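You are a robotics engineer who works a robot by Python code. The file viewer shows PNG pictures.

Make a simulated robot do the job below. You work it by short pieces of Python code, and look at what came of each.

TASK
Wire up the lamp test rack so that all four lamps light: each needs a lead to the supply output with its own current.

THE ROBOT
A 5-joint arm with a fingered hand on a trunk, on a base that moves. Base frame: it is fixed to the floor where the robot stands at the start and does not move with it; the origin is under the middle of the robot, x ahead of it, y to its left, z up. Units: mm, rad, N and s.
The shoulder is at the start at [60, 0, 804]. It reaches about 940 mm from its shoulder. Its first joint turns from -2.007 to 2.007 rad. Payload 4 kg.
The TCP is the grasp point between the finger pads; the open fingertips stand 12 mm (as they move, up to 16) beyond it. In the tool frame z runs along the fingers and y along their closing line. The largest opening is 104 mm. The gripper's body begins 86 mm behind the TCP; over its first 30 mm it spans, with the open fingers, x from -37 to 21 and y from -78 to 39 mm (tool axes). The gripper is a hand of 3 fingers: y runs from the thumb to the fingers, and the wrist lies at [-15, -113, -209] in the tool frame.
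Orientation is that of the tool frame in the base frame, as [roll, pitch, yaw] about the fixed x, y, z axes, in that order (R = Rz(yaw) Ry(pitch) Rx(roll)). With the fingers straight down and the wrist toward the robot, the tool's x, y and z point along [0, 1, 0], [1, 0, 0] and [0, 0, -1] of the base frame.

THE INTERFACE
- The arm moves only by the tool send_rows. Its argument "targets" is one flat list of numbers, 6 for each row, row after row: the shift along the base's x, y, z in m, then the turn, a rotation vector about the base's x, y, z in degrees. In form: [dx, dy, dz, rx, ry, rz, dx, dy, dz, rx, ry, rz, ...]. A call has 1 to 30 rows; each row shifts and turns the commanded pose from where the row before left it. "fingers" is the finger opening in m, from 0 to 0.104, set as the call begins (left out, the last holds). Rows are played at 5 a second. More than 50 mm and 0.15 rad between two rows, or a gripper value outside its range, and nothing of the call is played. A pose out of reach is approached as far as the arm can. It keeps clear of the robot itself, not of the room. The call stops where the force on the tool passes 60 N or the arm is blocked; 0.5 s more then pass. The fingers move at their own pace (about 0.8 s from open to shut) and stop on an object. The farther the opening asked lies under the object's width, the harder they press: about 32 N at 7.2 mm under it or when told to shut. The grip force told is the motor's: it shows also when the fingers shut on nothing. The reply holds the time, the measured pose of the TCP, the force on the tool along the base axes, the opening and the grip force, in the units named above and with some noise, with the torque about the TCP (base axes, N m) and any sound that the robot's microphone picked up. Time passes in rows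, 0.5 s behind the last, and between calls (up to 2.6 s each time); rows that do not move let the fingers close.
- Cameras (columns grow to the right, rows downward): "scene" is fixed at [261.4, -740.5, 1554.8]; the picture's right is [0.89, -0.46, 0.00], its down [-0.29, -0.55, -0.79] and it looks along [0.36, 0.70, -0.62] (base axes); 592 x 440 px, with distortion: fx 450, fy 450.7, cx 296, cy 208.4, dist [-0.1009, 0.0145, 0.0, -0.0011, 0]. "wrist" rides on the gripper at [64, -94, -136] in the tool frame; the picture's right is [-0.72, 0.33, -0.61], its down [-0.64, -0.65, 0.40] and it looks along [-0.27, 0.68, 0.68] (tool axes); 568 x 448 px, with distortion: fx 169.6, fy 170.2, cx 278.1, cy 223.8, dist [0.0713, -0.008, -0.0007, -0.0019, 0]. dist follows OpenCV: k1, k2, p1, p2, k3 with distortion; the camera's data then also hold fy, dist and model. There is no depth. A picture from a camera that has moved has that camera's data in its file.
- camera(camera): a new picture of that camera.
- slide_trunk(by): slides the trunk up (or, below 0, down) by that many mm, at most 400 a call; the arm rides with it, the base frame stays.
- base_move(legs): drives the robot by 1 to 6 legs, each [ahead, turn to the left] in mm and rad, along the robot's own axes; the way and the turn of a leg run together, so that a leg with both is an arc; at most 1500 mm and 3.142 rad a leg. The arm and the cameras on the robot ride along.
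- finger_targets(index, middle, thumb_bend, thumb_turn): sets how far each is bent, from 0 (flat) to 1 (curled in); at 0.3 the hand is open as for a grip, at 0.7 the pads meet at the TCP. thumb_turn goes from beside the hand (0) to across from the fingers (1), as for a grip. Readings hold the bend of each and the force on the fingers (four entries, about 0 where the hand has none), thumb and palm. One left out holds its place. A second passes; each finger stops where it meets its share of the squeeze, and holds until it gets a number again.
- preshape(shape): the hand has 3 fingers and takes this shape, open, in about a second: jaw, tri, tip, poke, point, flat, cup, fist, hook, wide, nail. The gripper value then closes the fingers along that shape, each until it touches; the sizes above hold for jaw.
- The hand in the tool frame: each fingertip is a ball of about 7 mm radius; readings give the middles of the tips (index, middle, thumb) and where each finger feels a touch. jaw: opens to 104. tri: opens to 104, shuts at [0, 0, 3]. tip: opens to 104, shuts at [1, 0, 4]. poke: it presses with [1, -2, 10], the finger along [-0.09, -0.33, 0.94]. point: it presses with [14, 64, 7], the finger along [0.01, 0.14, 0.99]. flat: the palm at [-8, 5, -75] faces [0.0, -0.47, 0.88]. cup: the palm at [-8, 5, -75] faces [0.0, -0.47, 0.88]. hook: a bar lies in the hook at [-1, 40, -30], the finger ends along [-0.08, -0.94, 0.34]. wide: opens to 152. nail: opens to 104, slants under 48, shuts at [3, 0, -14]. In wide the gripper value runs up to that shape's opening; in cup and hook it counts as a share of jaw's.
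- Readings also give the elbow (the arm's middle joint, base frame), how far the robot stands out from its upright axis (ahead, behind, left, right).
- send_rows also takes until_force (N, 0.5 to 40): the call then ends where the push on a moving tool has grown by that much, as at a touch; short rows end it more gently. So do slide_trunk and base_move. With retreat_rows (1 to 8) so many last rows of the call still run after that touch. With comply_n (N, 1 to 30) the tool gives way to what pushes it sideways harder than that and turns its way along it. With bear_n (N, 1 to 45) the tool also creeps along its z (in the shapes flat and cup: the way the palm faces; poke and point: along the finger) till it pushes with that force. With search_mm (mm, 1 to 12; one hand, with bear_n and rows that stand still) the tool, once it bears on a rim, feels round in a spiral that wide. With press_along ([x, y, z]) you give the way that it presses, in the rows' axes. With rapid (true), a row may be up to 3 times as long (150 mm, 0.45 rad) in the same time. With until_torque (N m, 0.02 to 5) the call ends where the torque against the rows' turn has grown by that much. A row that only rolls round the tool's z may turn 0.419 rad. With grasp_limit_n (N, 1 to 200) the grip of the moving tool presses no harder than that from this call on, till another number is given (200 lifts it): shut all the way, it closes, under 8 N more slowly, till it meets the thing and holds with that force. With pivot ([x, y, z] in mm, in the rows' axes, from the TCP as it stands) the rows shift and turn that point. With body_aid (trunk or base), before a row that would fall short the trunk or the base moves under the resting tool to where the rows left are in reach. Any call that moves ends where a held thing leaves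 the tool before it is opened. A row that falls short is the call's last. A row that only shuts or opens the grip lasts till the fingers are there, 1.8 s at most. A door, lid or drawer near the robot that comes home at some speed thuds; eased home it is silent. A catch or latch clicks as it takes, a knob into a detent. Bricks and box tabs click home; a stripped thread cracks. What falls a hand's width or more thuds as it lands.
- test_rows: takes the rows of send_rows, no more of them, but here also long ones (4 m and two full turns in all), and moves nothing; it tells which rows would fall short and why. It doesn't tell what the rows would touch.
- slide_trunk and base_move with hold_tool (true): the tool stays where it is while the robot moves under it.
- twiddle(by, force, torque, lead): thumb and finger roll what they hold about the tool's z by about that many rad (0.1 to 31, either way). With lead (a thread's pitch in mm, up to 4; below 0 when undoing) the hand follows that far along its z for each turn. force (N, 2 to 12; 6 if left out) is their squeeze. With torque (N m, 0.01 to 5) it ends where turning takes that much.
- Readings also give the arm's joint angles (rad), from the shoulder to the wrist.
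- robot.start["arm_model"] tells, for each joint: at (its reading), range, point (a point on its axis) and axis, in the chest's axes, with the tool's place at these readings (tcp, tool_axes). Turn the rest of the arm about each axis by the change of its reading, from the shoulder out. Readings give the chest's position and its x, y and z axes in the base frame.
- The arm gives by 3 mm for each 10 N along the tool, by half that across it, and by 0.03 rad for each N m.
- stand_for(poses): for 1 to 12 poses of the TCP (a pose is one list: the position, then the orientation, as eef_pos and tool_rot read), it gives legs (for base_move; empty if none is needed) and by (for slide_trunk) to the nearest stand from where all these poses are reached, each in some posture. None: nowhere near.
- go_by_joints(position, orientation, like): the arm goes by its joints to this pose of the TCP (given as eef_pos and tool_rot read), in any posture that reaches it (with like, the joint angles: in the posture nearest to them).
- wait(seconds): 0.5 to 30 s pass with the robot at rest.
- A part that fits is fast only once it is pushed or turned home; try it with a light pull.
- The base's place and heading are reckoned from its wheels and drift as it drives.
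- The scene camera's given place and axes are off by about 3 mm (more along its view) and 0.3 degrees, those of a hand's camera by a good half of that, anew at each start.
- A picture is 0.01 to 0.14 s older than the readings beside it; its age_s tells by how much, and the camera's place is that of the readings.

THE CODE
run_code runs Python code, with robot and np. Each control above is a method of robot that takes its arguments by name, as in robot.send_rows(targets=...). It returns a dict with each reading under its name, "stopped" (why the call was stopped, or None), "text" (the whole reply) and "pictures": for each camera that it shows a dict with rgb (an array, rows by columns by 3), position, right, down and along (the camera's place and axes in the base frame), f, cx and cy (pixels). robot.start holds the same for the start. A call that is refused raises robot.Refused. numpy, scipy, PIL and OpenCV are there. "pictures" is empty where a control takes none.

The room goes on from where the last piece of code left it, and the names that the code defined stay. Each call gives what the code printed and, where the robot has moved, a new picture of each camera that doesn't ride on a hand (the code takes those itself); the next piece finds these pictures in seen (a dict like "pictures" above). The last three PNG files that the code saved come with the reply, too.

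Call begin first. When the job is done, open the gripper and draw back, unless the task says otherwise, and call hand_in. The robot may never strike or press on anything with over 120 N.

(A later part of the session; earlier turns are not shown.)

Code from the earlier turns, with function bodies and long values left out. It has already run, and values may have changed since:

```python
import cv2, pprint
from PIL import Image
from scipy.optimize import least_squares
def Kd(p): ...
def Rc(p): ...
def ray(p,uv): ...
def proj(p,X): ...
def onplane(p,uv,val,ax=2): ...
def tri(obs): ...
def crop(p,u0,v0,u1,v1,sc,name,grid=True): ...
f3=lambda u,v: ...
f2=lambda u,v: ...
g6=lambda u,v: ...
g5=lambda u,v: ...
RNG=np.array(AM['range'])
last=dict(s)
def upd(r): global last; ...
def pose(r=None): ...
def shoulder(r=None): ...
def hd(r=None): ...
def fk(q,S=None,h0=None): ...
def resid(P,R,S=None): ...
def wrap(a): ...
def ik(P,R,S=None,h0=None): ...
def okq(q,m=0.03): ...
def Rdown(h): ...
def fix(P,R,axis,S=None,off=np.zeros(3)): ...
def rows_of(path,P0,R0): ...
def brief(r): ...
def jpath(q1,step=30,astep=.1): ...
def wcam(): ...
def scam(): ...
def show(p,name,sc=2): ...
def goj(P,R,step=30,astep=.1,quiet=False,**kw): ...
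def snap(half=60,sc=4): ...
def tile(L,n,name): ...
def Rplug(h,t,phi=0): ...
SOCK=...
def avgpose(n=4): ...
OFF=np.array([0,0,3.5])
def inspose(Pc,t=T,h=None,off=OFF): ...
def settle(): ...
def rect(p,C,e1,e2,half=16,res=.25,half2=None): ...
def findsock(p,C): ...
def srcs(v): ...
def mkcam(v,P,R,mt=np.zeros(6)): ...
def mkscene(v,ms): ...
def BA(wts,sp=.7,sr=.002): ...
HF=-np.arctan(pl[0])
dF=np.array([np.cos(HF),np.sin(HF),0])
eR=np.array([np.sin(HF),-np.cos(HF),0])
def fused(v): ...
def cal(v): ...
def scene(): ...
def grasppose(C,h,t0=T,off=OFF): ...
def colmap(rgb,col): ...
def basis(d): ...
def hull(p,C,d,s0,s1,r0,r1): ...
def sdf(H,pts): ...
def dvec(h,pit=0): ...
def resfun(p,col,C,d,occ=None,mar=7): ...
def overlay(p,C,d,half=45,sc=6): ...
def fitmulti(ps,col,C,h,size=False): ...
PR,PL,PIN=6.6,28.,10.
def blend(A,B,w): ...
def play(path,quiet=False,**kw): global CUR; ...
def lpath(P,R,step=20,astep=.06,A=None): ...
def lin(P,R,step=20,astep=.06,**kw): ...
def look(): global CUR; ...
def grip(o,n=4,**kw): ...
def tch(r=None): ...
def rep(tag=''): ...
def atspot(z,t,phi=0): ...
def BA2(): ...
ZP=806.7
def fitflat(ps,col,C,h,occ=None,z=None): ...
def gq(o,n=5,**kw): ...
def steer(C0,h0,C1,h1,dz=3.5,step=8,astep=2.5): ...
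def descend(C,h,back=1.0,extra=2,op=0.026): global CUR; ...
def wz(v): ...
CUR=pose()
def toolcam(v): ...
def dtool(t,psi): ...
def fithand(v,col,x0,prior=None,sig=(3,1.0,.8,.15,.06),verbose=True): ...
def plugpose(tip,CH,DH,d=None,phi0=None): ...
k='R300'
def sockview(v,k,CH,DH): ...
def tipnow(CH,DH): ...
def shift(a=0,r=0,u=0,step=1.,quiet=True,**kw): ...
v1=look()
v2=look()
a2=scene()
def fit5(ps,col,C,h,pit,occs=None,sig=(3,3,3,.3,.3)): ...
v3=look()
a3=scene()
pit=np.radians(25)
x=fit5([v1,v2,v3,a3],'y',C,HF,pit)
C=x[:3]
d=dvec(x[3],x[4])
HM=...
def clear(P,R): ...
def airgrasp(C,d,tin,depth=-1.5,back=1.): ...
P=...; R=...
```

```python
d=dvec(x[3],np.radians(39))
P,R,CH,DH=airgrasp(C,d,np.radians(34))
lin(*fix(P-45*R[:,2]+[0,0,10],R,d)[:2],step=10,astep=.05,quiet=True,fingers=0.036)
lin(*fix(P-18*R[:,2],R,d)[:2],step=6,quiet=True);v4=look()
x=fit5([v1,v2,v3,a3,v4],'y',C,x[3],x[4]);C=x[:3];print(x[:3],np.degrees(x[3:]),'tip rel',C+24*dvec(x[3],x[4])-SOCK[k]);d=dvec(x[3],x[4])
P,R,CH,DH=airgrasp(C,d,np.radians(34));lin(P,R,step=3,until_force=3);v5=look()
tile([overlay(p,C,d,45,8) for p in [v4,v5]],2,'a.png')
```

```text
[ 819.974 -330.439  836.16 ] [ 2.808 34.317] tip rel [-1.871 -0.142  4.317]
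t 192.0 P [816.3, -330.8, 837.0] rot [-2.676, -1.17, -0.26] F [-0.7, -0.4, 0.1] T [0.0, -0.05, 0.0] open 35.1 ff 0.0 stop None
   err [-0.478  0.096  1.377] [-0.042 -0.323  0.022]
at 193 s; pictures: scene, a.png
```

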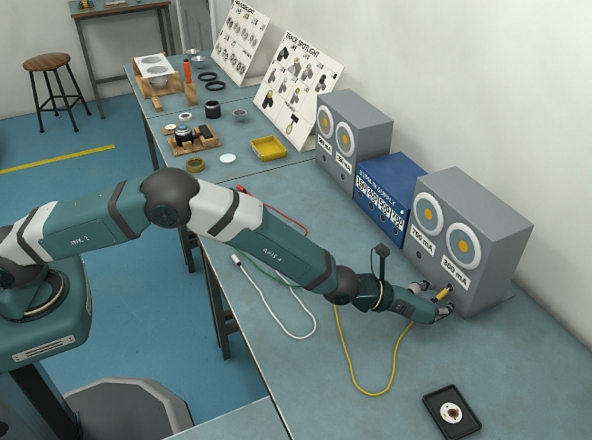

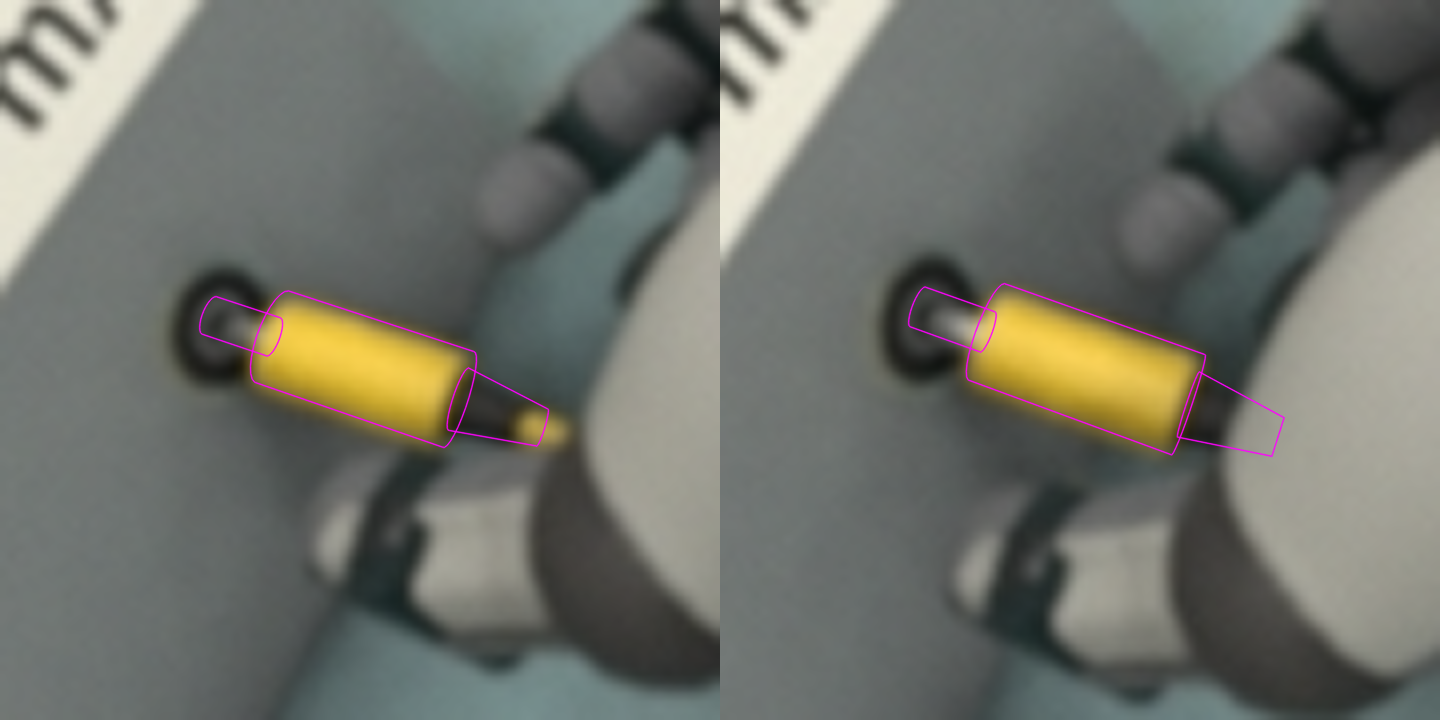

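```python
a5=scene()
x=fit5([v1,v2,v3,a3,v4,v5,a5],'y',C,x[3],x[4]);C=x[:3];d=dvec(x[3],x[4]);print(x[:3],np.degrees(x[3:]),'tip rel',C+24*d-SOCK[k])
P,R,CH,DH=airgrasp(C-[0,0,1],d,np.radians(34));lin(P,R,step=3,quiet=True)
gq(0.0,9,grasp_limit_n=6);rep('soft');v6=look();a6=scene()
XH0=np.array([1,0,-1.5,np.radians(34),0]);XH,CH,DH=fithand(v6,'y',XH0,sig=(3,1.5,2,.15,.08))
P,R=CUR
tile([overlay(a5,C,d,30,10),overlay(a6,P+R@CH,R@DH,30,10),overlay(v6,P+R@CH,R@DH,30,10)],3,'a.png')
```

```text
[ 820.132 -330.346  835.914] [ 2.372 30.552] tip rel [-0.86  -0.165  2.74 ]
soft P [816.5, -330.2, 834.0] F [-0.5, 0.4, 0.6] open 6.6 ff 5.9 [5.9, 0.0, 0.0, 0.1, 6.0, 0.0] touch [[1.6, 6.4, 3.2], None, [-0.1, -6.9, 3.7]] tips [0.8, 10.9, 3.8] [-0.2, -12.1, 2.3]
in hand [ 2.191 -0.992 -2.145] [31.548 -2.408] cost 11.4 pin tip [23.422 -2.092 15.363]
at 198 s; pictures: scene, a.png
```

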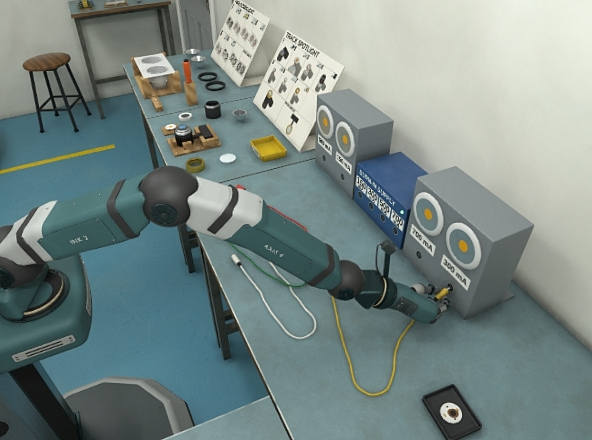

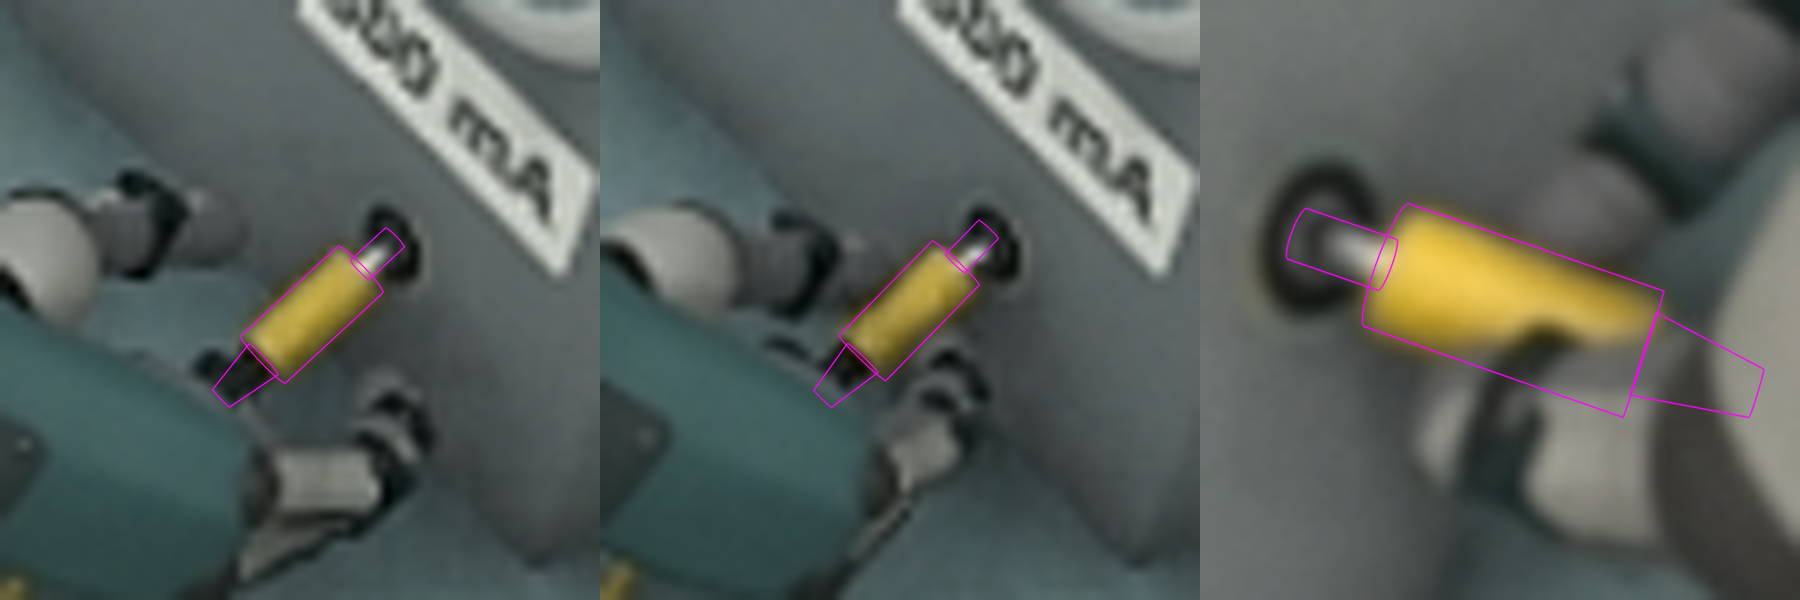

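```python
def feel(n=5,tag=''):
    rs=[upd(robot.wait(seconds=.5)) for _ in range(n)]
    ok=[r for r in rs if r.get('touch') and r['touch'][0] is not None and r['touch'][2] is not None]
    if not ok: print(tag,'NO HOLD',rs[-1]['opening'],rs[-1].get('touch'));return None
    a=np.mean([r['touch'][0] for r in ok],0);b=np.mean([r['touch'][2] for r in ok],0)
    ti=np.mean([r['fingertips'][0] for r in ok],0);tt=np.mean([r['fingertips'][2] for r in ok],0)
    print(tag,'touch',a.round(1),b.round(1),'tips',ti.round(1),tt.round(1),'f',np.mean([r['finger forces'] for r in ok],0)[[0,1,4]].round(1),'F',np.mean([r['contact_force'] for r in rs],0).round(1),'open',rs[-1]['opening'])
    return a,b,ti,tt
ims=[]
for lim in (6,12,20,30):
    gq(0.0,5,grasp_limit_n=lim);fl=feel(4,lim);ims.append(wz(look()))
    if fl is None or (fl[0][2]+fl[1][2])/2>4.3: break
tile(ims,4,'a.png')
```

```text
6 touch [0.7 6.1 3.9] [ 0.1 -7.   3.2] tips [ 0.8 10.9  3.8] [ -0.2 -12.1   2.3] f [6. 0. 6.] F [ 0.  -0.2  0.2] open 6.6
12 touch [1.  7.3 4. ] [ 0.1 -6.2  2.8] tips [ 0.8 10.9  3.8] [ -0.1 -11.1   2.5] f [11.7  0.  11.7] F [-0.   0.2 -0.5] open 7.9
20 touch [1.  7.1 3.8] [ 0.1 -5.9  3. ] tips [ 0.8 10.3  4. ] [  0.  -10.6   2.8] f [19.  0. 19.] F [-0.2 -0.1 -0. ] open 6.8
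30 touch [1. 7. 4.] [ 1.3 -6.3  3.1] tips [ 0.8 10.3  4. ] [  0.5 -11.    1.6] f [27.2  0.  27.2] F [ 0.2 -0.1  0.1] open 6.0
at 213 s; pictures: scene
```

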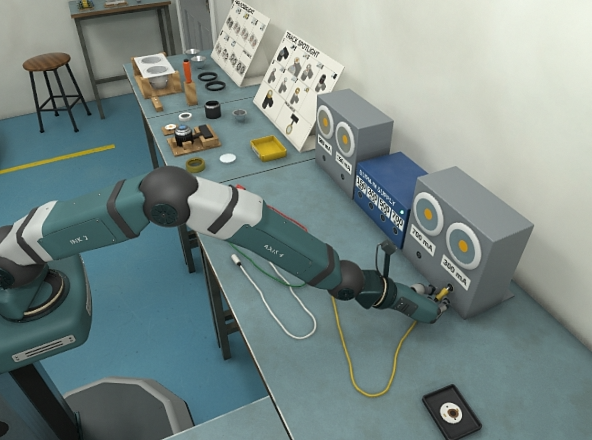

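```python
def handprior(fl,tin,psi=0):
    a,b,ti,tt=fl;n=np.array([-np.sin(tin),0,np.cos(tin)]);cm=(a+b)/2;tm=(ti+tt)/2
    ax=cm+0.9*((cm-tm)@n)*n
    return np.array([2.,cm[1],(ax-OFF)@n,tin,psi])
XH0=handprior(fl,np.radians(35));print(XH0)
XH,CH,DH=fithand(look(),'y',XH0,sig=(3,.5,.5,.15,.06))
shift(a=-9,step=2)
lin(*plugpose(SOCK[k]-10*dF,CH,DH),step=5,astep=.04,quiet=True)
fl=feel(4,'level');XH0=handprior(fl,XH[3]);v=look();XH,CH,DH=fithand(v,'y',XH0,sig=(3,.5,.5,.1,.05));X,sc_,ab=findsock(v,SOCK[k]);print(tipnow(CH,DH),ab,sc_,clear(*CUR))
a=scene();P,R=CUR
tile([sockview(v,k,CH,DH),cv2.resize(overlay(a,P+R@CH,R@DH,30,12),(880,880))],2,'d.png')
```

```text
[ 2.     0.312 -0.384  0.611  0.   ]
in hand [ 2.1    0.625 -0.747] [36.758 -2.696] cost 13.8 pin tip [21.335 -0.602 18.503]
level touch [0.9 6.8 3.6] [-0.  -6.   2.9] tips [ 0.8 10.3  4. ] [ -0.3 -11.2   2.4] f [27.8  0.  27.7] F [ 0.1 -0.1 -0.5] open 5.9
in hand [ 1.952  0.326 -0.377] [36.033 -1.093] cost 7.5 pin tip [21.204 -0.169 18.459]
[-10.315   1.225  -0.53 ] (np.float64(0.53125), np.float64(-1.65625)) 0.67471707 bench itip:27 iDIP:34 mPIP:34 | face ttip:27 itip:28 iDIP:37
at 222 s; pictures: scene, d.png
```

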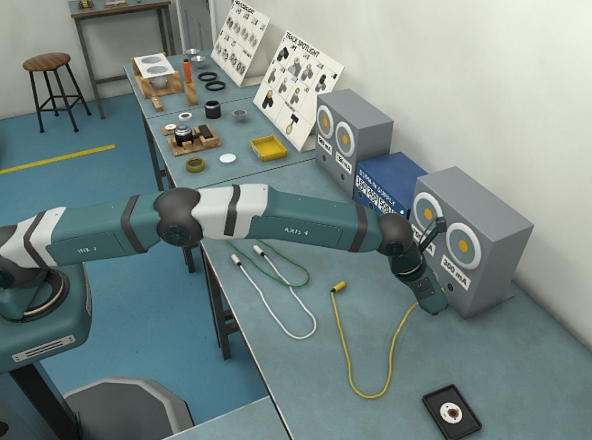

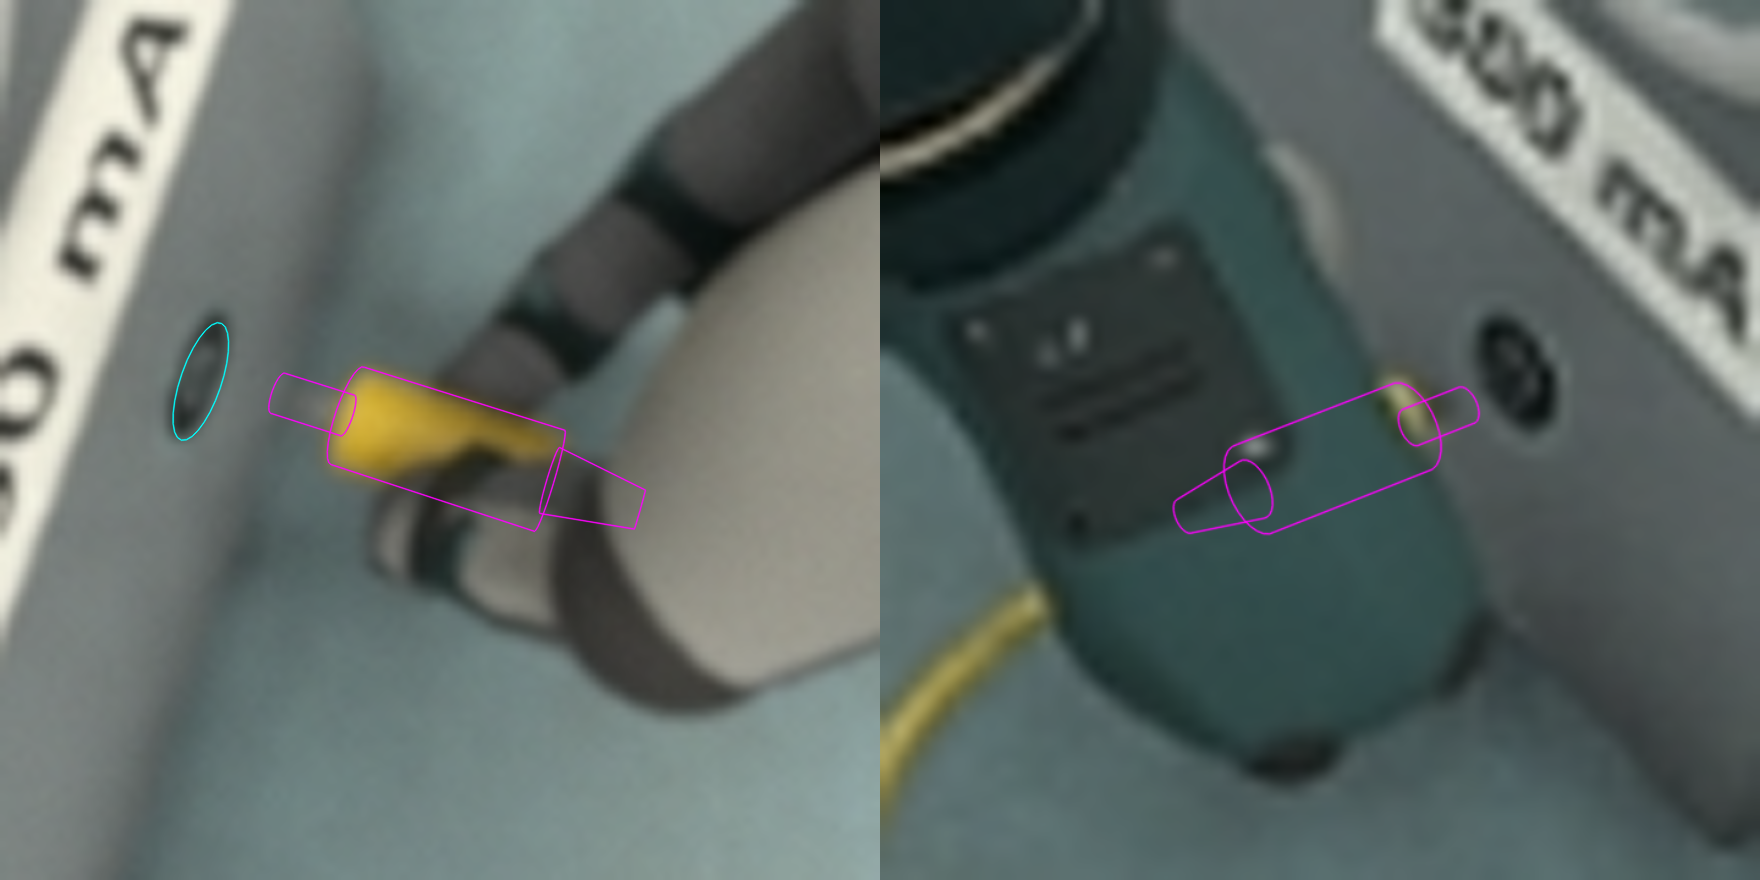

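```python
shift(a=5,r=-.7,u=.6)
def mforce():
    r=upd(robot.wait(seconds=.5));F=np.array(r['contact_force']);return np.array([F@dF,F@eR,F[2]])
def step_in(a=1,r=0,u=0):
    """pure relative step, no feedback from the noisy pose"""
    global CUR
    P,R=CUR;off=CH+(PL/2+PIN)*DH;N=fix(P+R@off+a*dF+r*eR+[0,0,u],R,dF,None,off)[:2]
    q=upd(robot.send_rows(targets=rows_of([N],P,R)));CUR=N
    if q['stopped']: print('STOP',q['stopped']);CUR=pose()
    if q.get('sound') or 'sound' in q['text'] or 'click' in q['text']: print([l for l in q['text'].split('\n') if 'sound' in l or 'click' in l or 'heard' in l])
    return q
def tipmeas():
    P,R=pose();x=P+R@(CH+(PL/2+PIN)*DH)-SOCK[k];return np.array([x@dF,x@eR,x[2]])
for i in range(18):
    q=step_in();F=mforce();print(tipnow(CH,DH).round(1),tipmeas().round(1),F.round(1),last.get('touch'),last['finger_force'])
    if np.linalg.norm(F)>8 or q['stopped']: break
v=look();Image.fromarray(sockview(v,k,CH,DH)).save('a.png')
```

```text
[-4.6  0.1  0.2] [-3.8  1.1  0.6] [ 0.7 -0.2 -0.4] [[0.8, 6.3, 4.6], None, [-0.4, -5.3, 3.6]] 29.8
[-3.6  0.1  0.2] [-3.7  1.1  0.5] [-0.3  0.4  0. ] [[0.6, 7.3, 4.1], None, [-0.3, -5.9, 2.6]] 29.7
[-2.6  0.1  0.2] [-2.6 -0.6 -0.7] [ 0.1 -0.7  0.3] [[1.1, 6.2, 4.0], None, [0.0, -5.8, 2.8]] 29.9
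[-1.6  0.1  0.2] [-1.3 -0.5  0.6] [-0.3  0.3 -0.3] [[0.5, 6.8, 4.3], None, [1.0, -5.3, 3.1]] 29.8
[-0.6  0.1  0.2] [-0.3 -0.   1. ] [-0.8 -0.2 -0.5] [[0.7, 7.4, 3.4], None, [0.5, -6.2, 2.7]] 30.4
[0.4 0.1 0.2] [ 1.1  0.4 -1. ] [-1.4  1.  -0.6] [[1.5, 7.6, 4.4], None, [0.0, -5.5, 2.5]] 29.8
[1.4 0.1 0.2] [ 0.8  0.4 -0.2] [ 0.   0.1 -0.2] [[0.9, 6.2, 4.0], None, [-0.7, -6.1, 3.0]] 30.8
[2.4 0.1 0.2] [ 2.5  0.1 -1. ] [-1.3  0.9 -0.2] [[1.7, 6.2, 4.0], None, [0.1, -6.1, 2.9]] 29.8
[3.4 0.1 0.2] [ 2.6  0.  -0.9] [-0.9  1.5 -0.8] [[1.6, 6.2, 4.3], None, [1.1, -6.3, 2.6]] 29.8
[4.4 0.1 0.2] [ 3.   0.1 -0.3] [ 0.2  0.4 -0.9] [[0.7, 6.6, 4.4], None, [0.8, -6.1, 2.5]] 30.1
[5.4 0.1 0.2] [ 3.3  0.  -0.3] [-1.   1.2 -1.5] [[0.7, 6.5, 4.5], None, [0.5, -5.7, 3.0]] 29.9
[6.4 0.1 0.2] [ 3.5  1.3 -0.1] [-2.4  0.5 -0.2] [[1.7, 5.9, 4.2], None, [0.9, -6.7, 2.8]] 30.3
[7.4 0.1 0.2] [ 3.9 -0.3 -1.5] [-1.1  1.4 -1.6] [[1.1, 6.0, 4.5], None, [1.9, -6.2, 2.5]] 29.8
[8.4 0.1 0.2] [ 3.9 -0.3 -1.6] [-1.1  1.3 -1.6] [[1.1, 6.5, 4.0], None, [0.8, -5.8, 2.7]] 30.0
[9.4 0.1 0.2] [ 3.9 -0.3 -1.7] [-0.6  2.4 -0.7] [[1.0, 6.3, 3.5], None, [1.2, -5.4, 3.0]] 29.6
[10.4  0.1  0.2] [ 4.3 -0.4 -1.6] [-1.6  1.9 -1.5] [[0.9, 5.9, 4.3], None, [1.3, -6.1, 3.0]] 30.2
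[11.4  0.1  0.2] [ 4.4 -0.8 -1.2] [-1.8  2.1 -1. ] [[0.6, 7.5, 3.9], None, [0.8, -5.9, 2.3]] 30.2
[12.4  0.1  0.2] [ 4.  -2.2 -1.9] [ 0.3  2.6 -2. ] [[0.8, 5.8, 4.3], None, [1.5, -6.3, 3.2]] 29.6
at 243 s; pictures: scene, a.png
```

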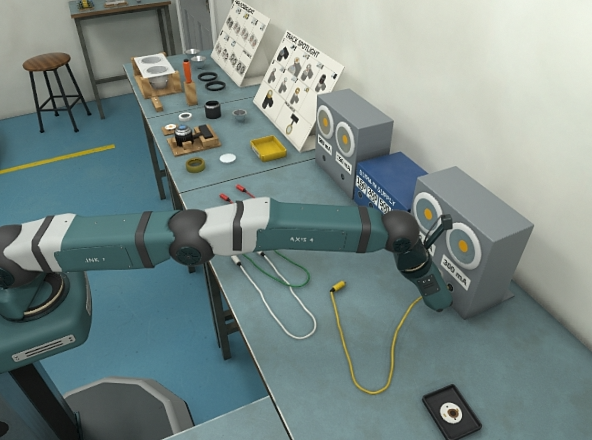

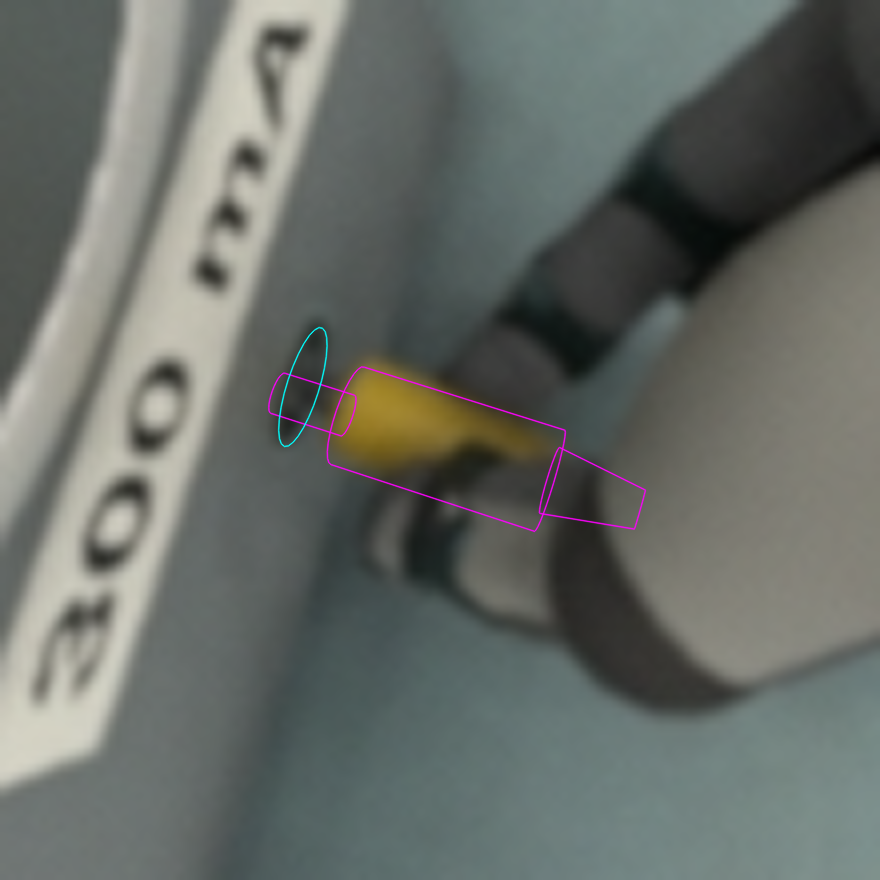

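```python
print(q['text']);print(ik(*CUR))
print(robot.test_rows(targets=list(dF*.008)+[0,0,0])['text'])
print(pose(),CUR)
```

```text
time_s: 241.7
eef_pos: [817.7, -326.3, 845.9]
tool_rot: [-2.5, -0.51, -0.444]
contact_force: [-0.2, -2.6, -0.9]
torque: [0.01, 0.02, -0.1]
opening: 6.2
finger_force: 30.4
shape: tip
bend: [0.67, 1.0, 0.67, 1.0]
finger forces: [29.9, 0.0, 0.0, 0.0, 26.8, 0.0]
fingertips: [[0.8, 10.3, 4.0], [-8.9, -1.0, -58.1], [0.5, -10.5, 2.9]]
touch: [[0.9, 6.3, 3.6], -, [0.5, -5.8, 2.8]]
joint angles: [0.45, 1.347, 0.0, 0.314, 0.0, 0.97, 1.566]
elbow: [365.7, -144.2, 1041.3]
joints allow a turn about the tool's z of: [0.0, -0.175]
trunk travel left (down, up): [-515.0, 475.0]
robot x, y, heading: [0.0, -0.3, 0.002]
stands out: [833.0, 286.0, 326.0, 399.0]
chest position: [0.5, -0.6, 1001.9]
chest axes: [[1.0, 0.0, -0.0002], [0.0, 1.0, 0.0004], [0.0002, -0.0004, 1.0]]
[0.452 1.335 0.    0.341 0.    0.957 1.565]
would fall short: row 1 (row 1: the arm is stretched; short by 10.0 mm and 0.0 rad; no clear posture reaches the last pose from here; with body_aid the robot looks for a place from which the rows are in reach)
fingertips at the last pose, as now bent (base frame): [[830.0, -334.0, 840.0], [786.0, -343.0, 884.0], [831.0, -316.0, 851.0]]
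(array([ 817.7, -326.4,  845.9]), array([[ 0.788, -0.08 ,  0.61 ],
       [-0.375, -0.849,  0.372],
       [ 0.488, -0.522, -0.699]])) (array([ 817.188, -326.88 ,  846.466]), array([[ 0.789, -0.08 ,  0.609],
       [-0.374, -0.849,  0.374],
       [ 0.487, -0.523, -0.699]]))
at 243 s; pictures: scene
```

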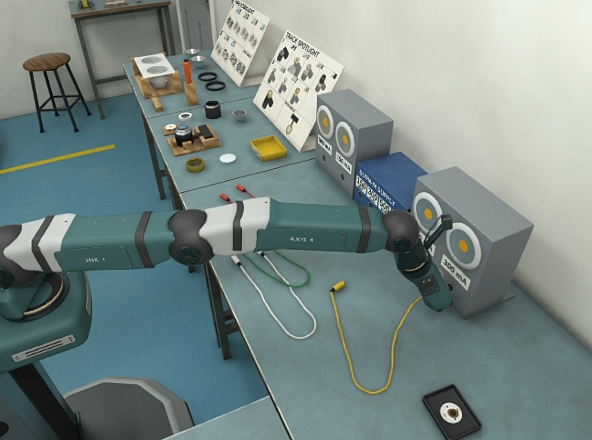

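```python
CUR=pose()
shift(a=-32,step=2,quiet=False)
r=upd(robot.base_move(legs=[[60,0]],hold_tool=True));brief(r);print(r['robot x, y, heading'],r['chest position'],r['joint angles'])
settle();CUR=pose();print(resid(*CUR))
fl=feel(3,'held');v=look();print(tipnow(CH,DH),findsock(v,SOCK[k])[1:],findsock(v,SOCK['R700'])[1:])
Image.fromarray(sockview(v,k,CH,DH)).save('a.png')
```

```text
t 244.8 P [807.8, -325.4, 847.2] rot [-2.502, -0.511, -0.442] F [-0.7, 0.3, 0.7] T [-0.02, 0.02, 0.0] open 0.3 ff 0.1 stop stopped in row 8: the held thing left the tool; the commanded pose is now the measured one
   > stopped in row 8: the held thing left the tool; the commanded pose is now the measured one
   err [22.074 -0.287  1.299] [ 0.343 -0.027  0.059]
t 246.2 P [806.7, -324.9, 847.8] rot [-2.51, -0.515, -0.447] F [-0.1, 0.3, 1.4] T [0.0, 0.0, -0.01] open 0.3 ff 29.9 stop None
   > cut short: leg 1
[39.6, -0.6, -0.003] [37.3, -0.4, 1003.4] [0.475, 1.026, 0.0, 0.935, 0.0, 0.667, 1.545]
0.00018576277275756837
held NO HOLD 0.3 None
[-6.792 -3.263 -0.068] (np.float32(0.71001303), (np.float64(0.34375), np.float64(-1.40625))) (np.float32(0.63597226), (np.float64(0.59375), np.float64(-1.40625)))
at 249 s; pictures: scene, a.png
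```

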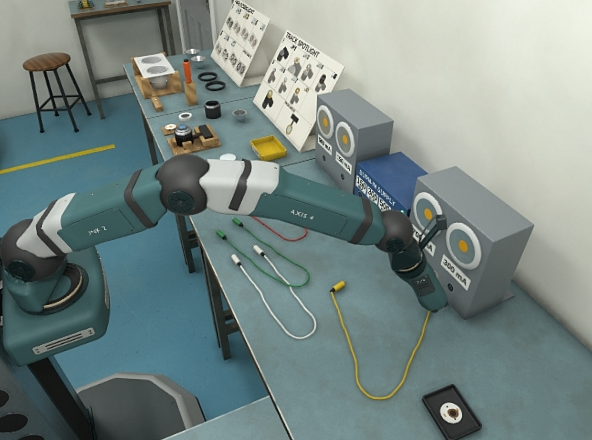

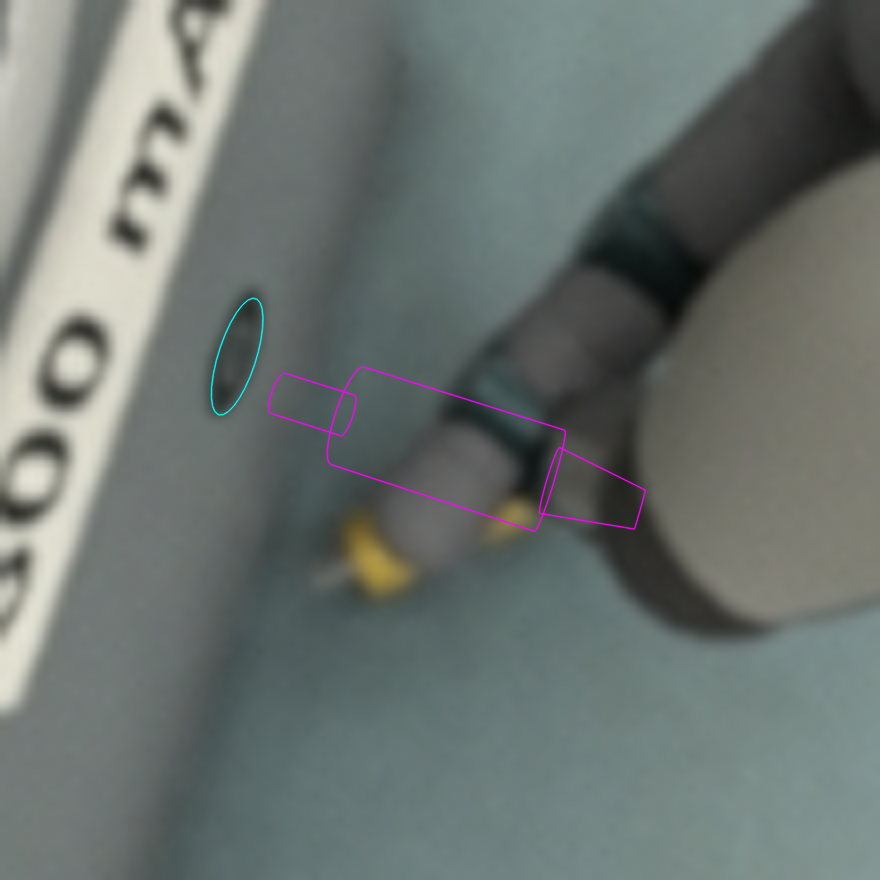

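```python
P,R=CUR
lin(*fix(P-35*dF+[0,0,15],R,dF)[:2],step=8,quiet=True)
gq(0.04,6,grasp_limit_n=8);r=upd(robot.preshape(shape='tip'));r=gq(0.03,5);print(r['fingertips'],r['bend'])
v=look()
P,R=CUR;lin(*fix(P-40*dF+[0,40,30],R,dF)[:2],step=10,quiet=True);v2=look();a=scene()
show(v2,'a.png');crop(a,310,250,490,410,6,'b.png')
for kk in ['R300','R700','S700']: print(kk,findsock(v2,SOCK[kk])[1:],findsock(v,SOCK[kk])[1:])
print(last['robot x, y, heading'],last['chest position'],last['chest axes'])
```

```text
[[0.3, 22.3, 4.2], [-8.4, -4.6, -47.6], [-0.5, -22.1, 3.0]] [0.58, 0.93, 0.58, 1.0]
R300 (np.float32(0.7105419), (np.float64(0.59375), np.float64(-0.84375))) (np.float32(0.6874876), (np.float64(0.21875), np.float64(-2.03125)))
R700 (np.float32(0.67680204), (np.float64(0.40625), np.float64(-1.09375))) (np.float32(0.62683314), (np.float64(0.65625), np.float64(-1.84375)))
S700 (np.float32(0.76896626), (np.float64(0.40625), np.float64(-0.90625))) (np.float32(0.22823295), (np.float64(6.09375), np.float64(6.09375)))
[39.5, -0.6, -0.003] [37.4, -0.4, 1003.4] [[1.0, -0.0001, 0.0], [0.0001, 1.0, 0.0], [0.0, 0.0, 1.0]]
at 260 s; pictures: scene, a.png, b.png
```

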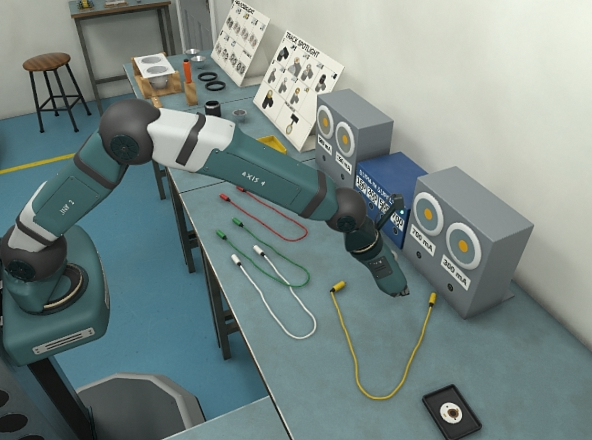

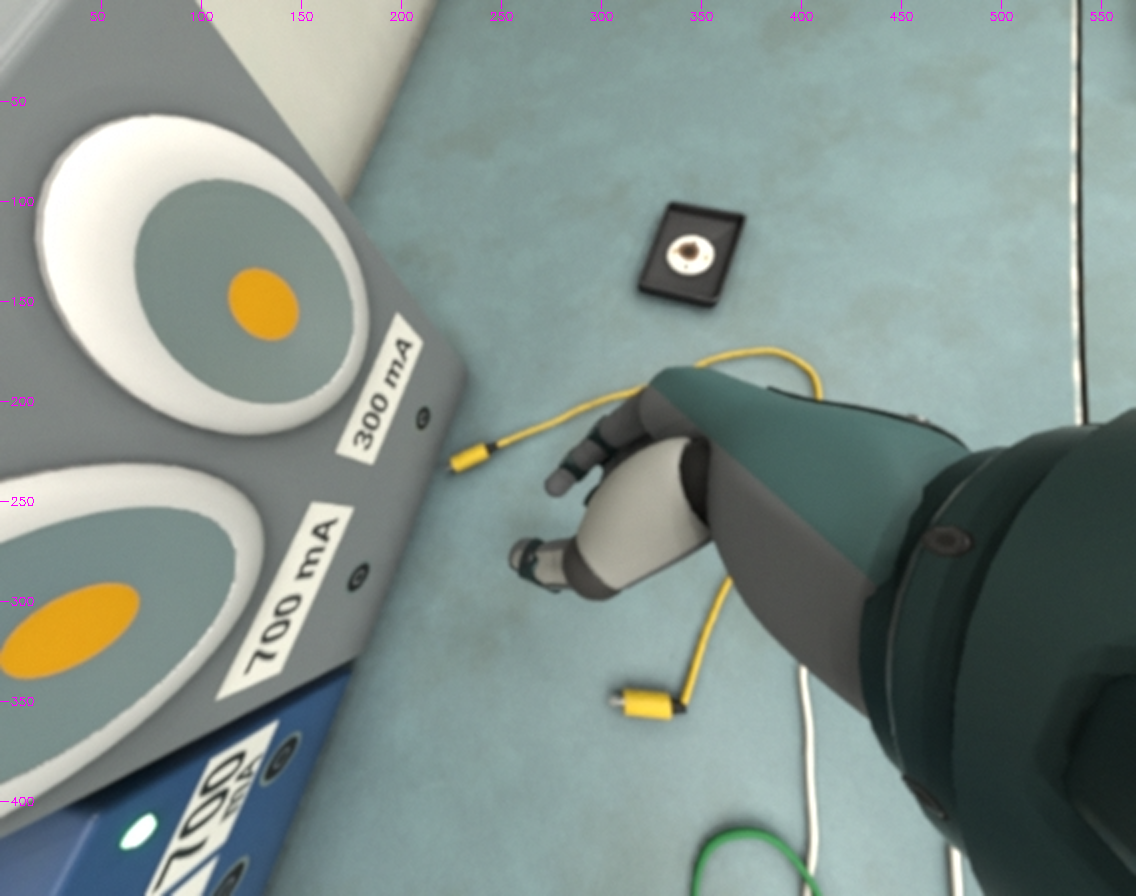

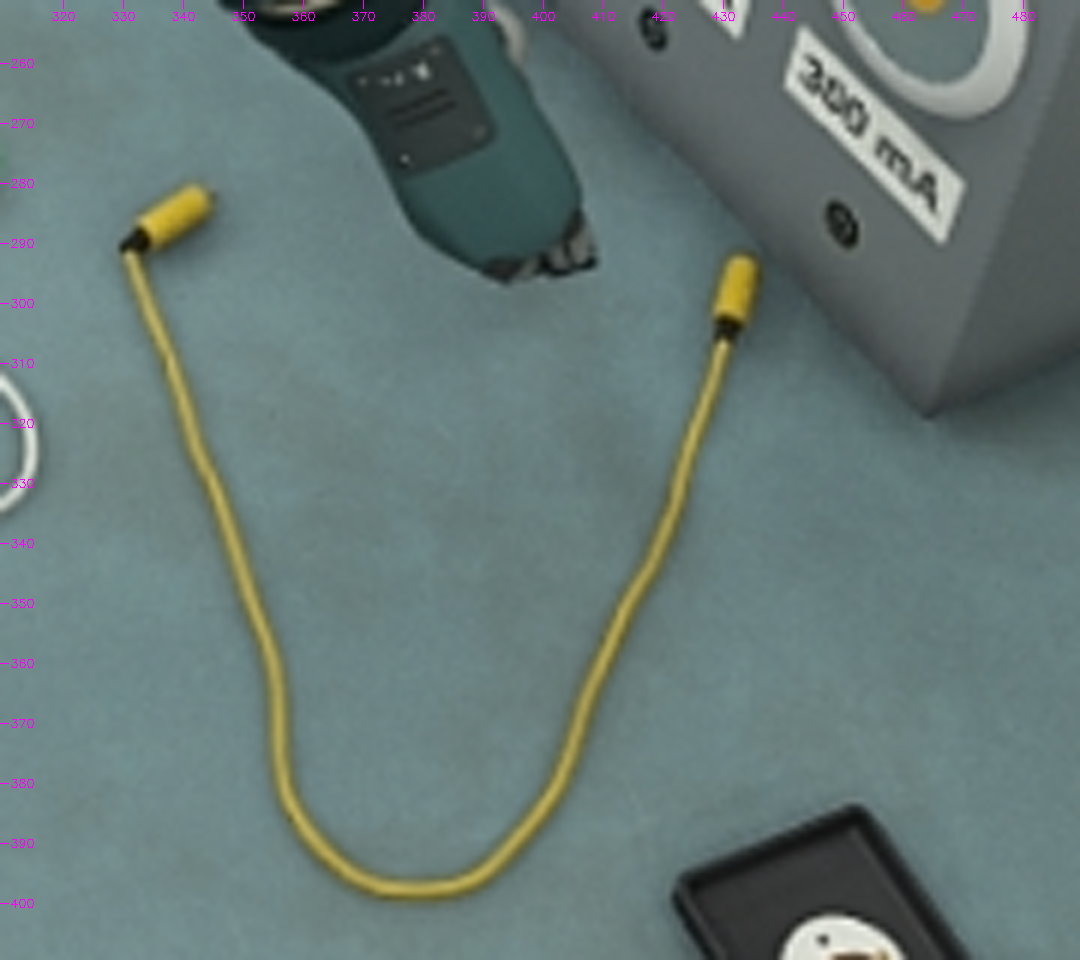

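```python
def okq(q,m=0.03): return q is not None and q[3]>0.42 and all(RNG[i,0]+m<=q[i]<=RNG[i,1]-m for i in (0,1,3,5,6))
def fromscene(sc,col,tipuv,rearuv,ps=()):
    A=onplane(sc,tipuv,ZP);B=onplane(sc,rearuv,ZP);dd=A-B
    return fitflat([sc]+list(ps),col,(A+B)/2,np.arctan2(dd[1],dd[0]))
Cy2,hy2=fromscene(a,'y',(433,293),(431,302),[v2]);Cy1,hy1=fromscene(a,'y',(343,282),(334,288),[v2])
print(Cy2,np.degrees(hy2),Cy1,np.degrees(hy1),'face gap',-(Cy2-SOCK['R300'])@dF)
for hh in (45,35,28,22):
    P,R,t=grasppose(Cy2-3*dvec(hy2),np.radians(hh));print(hh,np.degrees(t).round(),ik(P,R),clear(P,R))
tile([overlay(p,C_,dvec(h_),25,8) for p in (a,v2) for C_,h_ in ((Cy2,hy2),(Cy1,hy1))],4,'a.png')
```

```text
[ 815.515 -315.124  806.7  ] 38.42752149789842 [ 652.68  -186.863  806.7  ] 11.846676776021484 face gap 26.670472005583715
45 15.0 [0.451 1.08  0.    0.945 0.    0.427 0.42 ] bench itip:-2 ttip:-1 iDIP:14 | face iPIP:-9 iDIP:1 iMCP:3
35 24.0 [0.458 1.033 0.    1.08  0.    0.274 0.643] bench itip:-2 ttip:-1 iDIP:14 | face iPIP:1 iDIP:7 itip:9
28 32.0 [0.462 1.002 0.    1.192 0.    0.118 0.811] bench itip:-2 ttip:-1 iDIP:13 | face iPIP:11 itip:11 iDIP:12
22 41.0 [ 0.464  0.985  0.     1.299  0.    -0.07   0.971] bench itip:-2 ttip:-1 iDIP:12 | face itip:13 iDIP:17 iPIP:20
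at 260 s; pictures: a.png
```

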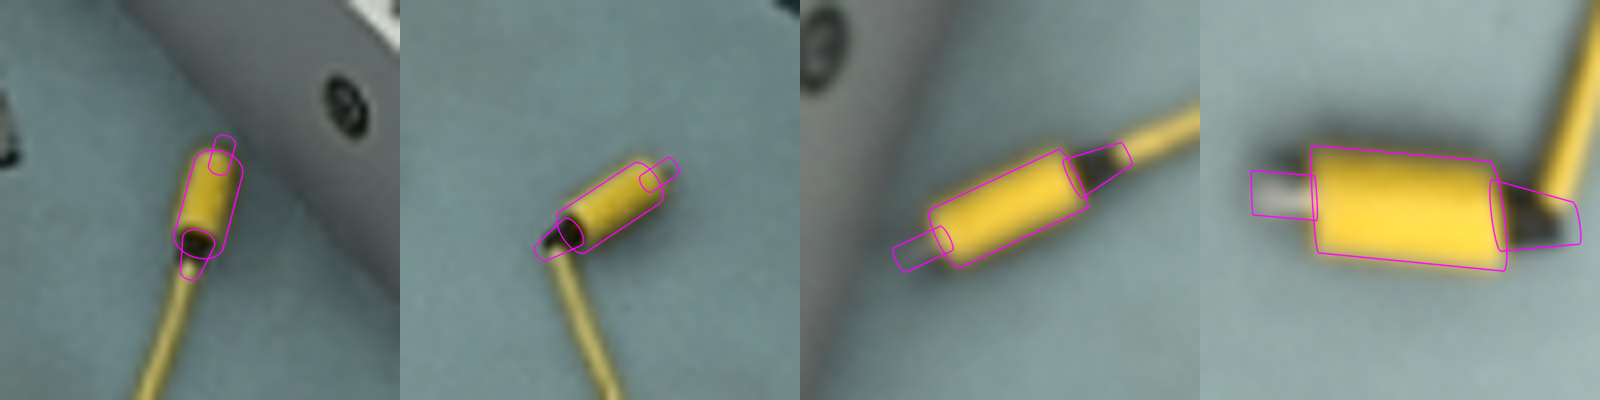

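```python
C=Cy2.copy();hh=np.radians(28)
P,R,t=grasppose(C-30*dvec(hh)+[0,0,40],hh);lin(P,R,quiet=True,fingers=0.026)
P,R,t=grasppose(C-6*dvec(hh)+[0,0,16],hh);lin(P,R,step=8,quiet=True,until_force=4);v=look()
C,h=fitflat([v],'y',C,hy2);print(C,np.degrees(h));ims=[overlay(v,C,dvec(h),45,6)]
descend(C,hh,back=1.5,extra=0)
gq(0.0,8,grasp_limit_n=5);feel(2,'soft');ims.append(wz(look()))
C1=C+[-55,-25,0];h1=np.radians(25)
t=steer(C,hh,C1,h1,dz=6);feel(2,'moved');ims.append(wz(look()))
gq(0.028,5);v=look();C,h=fitflat([v],'y',C1,h1);print(C,np.degrees(h));ims.append(overlay(v,C,dvec(h),45,6))
tile(ims,2,'a.png')
```

```text
[ 815.242 -316.457  806.7  ] 44.84546178944339
down t=32 P [813.0, -318.3, 812.5] F [0.3, 0.2, 0.9] open 24.7 ff 0.0 [0.1, 0.1, 0.0, 0.0, 0.3, 0.0] touch None tips [1.5, 21.1, 5.8] [-0.4, -20.7, 3.0]
   tip z [808.5, 809.7]
soft touch [0.1 5.2 4.4] [-0.2 -8.2  5.2] tips [-0.4  9.4  4.4] [ -0.6 -13.2   3.3] f [4.3 0.  4.2] F [-1.2  0.1  1. ] open 7.6
moved touch [-0.3  5.2  4.8] [ 0.1 -6.6  4.8] tips [-0.4  9.4  4.4] [  0.8 -13.2   3.2] f [3.8 0.  3.9] F [-0.2 -0.8  0.2] open 7.5
[ 759.997 -339.072  806.7  ] 36.99079525680847
at 280 s; pictures: scene, a.png
```

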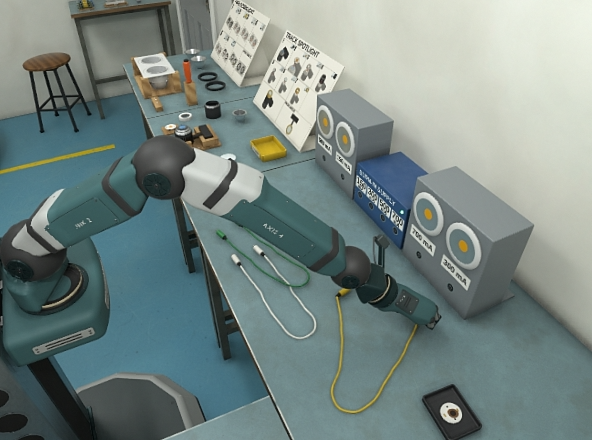

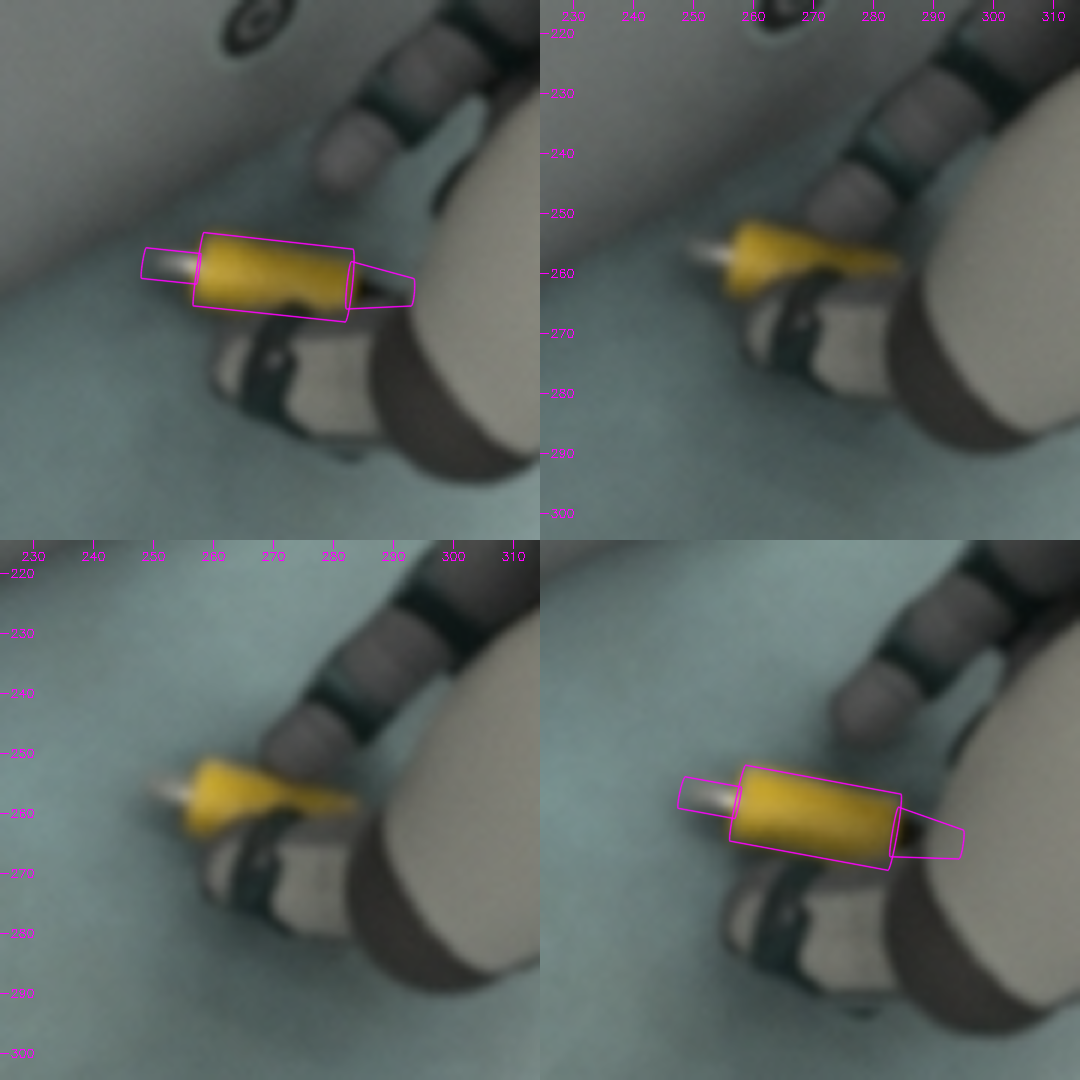

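```python
def hvert(C):
    P,R,_=fix(np.array(C,float),Rdown(np.arctan2(C[1],C[0]-shoulder()[0])),[0,0,1],None,OFF);return np.arctan2(R[1,0],R[0,0])
def htilt(C,t):
    h0=np.arctan2(C[1],C[0]-shoulder()[0])+np.arctan2(.602,.7986*np.sin(t))
    P,R,a=fix(np.array(C,float),Rplug(h0,t),[0,0,1],None,OFF);return h0+a
def hover(C,h,up=14,back=6,**kw):
    P,R,t=grasppose(C-back*dvec(h)+[0,0,up],h,t0=np.arcsin(np.clip(CUR[1][:,2]@dvec(h),-.9,.9)));lin(P,R,step=10,quiet=True,**kw);return t
hover(C,h)
descend(C,h,back=1,extra=0);gq(0.0,8,grasp_limit_n=5);feel(1,'soft')
C1=C+[-25,10,0];h1=hvert(C1);print(np.degrees(h1))
t=steer(C,h,C1,h1,dz=4);feel(1,'turned %.0f'%np.degrees(t));ims=[wz(look())]
gq(0.028,5);hover(C1,h1,up=8,back=0);v=look();C,h=fitflat([v],'y',C1,h1);print(C,np.degrees(h));ims.append(overlay(v,C,dvec(h),45,6))
hover(C,h,up=10,back=1)
descend(C,h,back=1,extra=1,op=0.022);ims.append(wz(look()))
gq(0.0,8,grasp_limit_n=8);fl=feel(4,'closed');ims.append(wz(look()))
P,R=CUR;print('tip z',[float((P+R@np.array(x))[2].round(1)) for x in fl[2:]])
tile(ims,2,'a.png')
```

```text
down t=19 P [759.5, -342.0, 813.1] F [-0.1, -0.3, 0.7] open 26.8 ff 0.1 [0.1, 0.1, 0.0, 0.0, 0.1, 0.0] touch None tips [0.1, 19.5, 4.8] [0.1, -21.3, 3.6]
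   tip z [808.6, 809.7]
soft touch [-0.4  4.9  6.2] [-0.9 -7.5  5.1] tips [0.5 8.6 3.9] [ -0.5 -12.8   4.8] f [5.9 0.  6.2] F [1.1 0.7 0.8] open 3.7
61.50362942835137
turned 0 touch [1.4 5.2 5.9] [ 0.  -7.   5.1] tips [0.4 9.2 4.1] [  0.6 -12.8   2.4] f [4.7 0.1 4.2] F [ 0.7 -0.7  0.4] open 5.1
[ 735.24  -328.047  806.7  ] 56.6888463301599
down t=3 P [733.8, -328.5, 811.6] F [-0.3, 0.6, 3.0] open 23.7 ff 0.0 [1.8, 0.0, 0.0, 0.1, 0.7, 0.0] touch [[2.8, 19.2, 12.3], None, [3.4, -21.7, 11.4]] tips [0.0, 17.5, 3.8] [1.2, -19.8, 3.9]
   tip z [807.8, 807.8]
closed touch [2.  6.2 6. ] [ 0.5 -8.2  3.9] tips [2.  8.7 3.9] [  1.  -13.4   2.7] f [9.8 0.  8. ] F [-0.2 -0.6  4. ] open 5.6
tip z [808.0, 809.2]
at 305 s; pictures: scene, a.png
```

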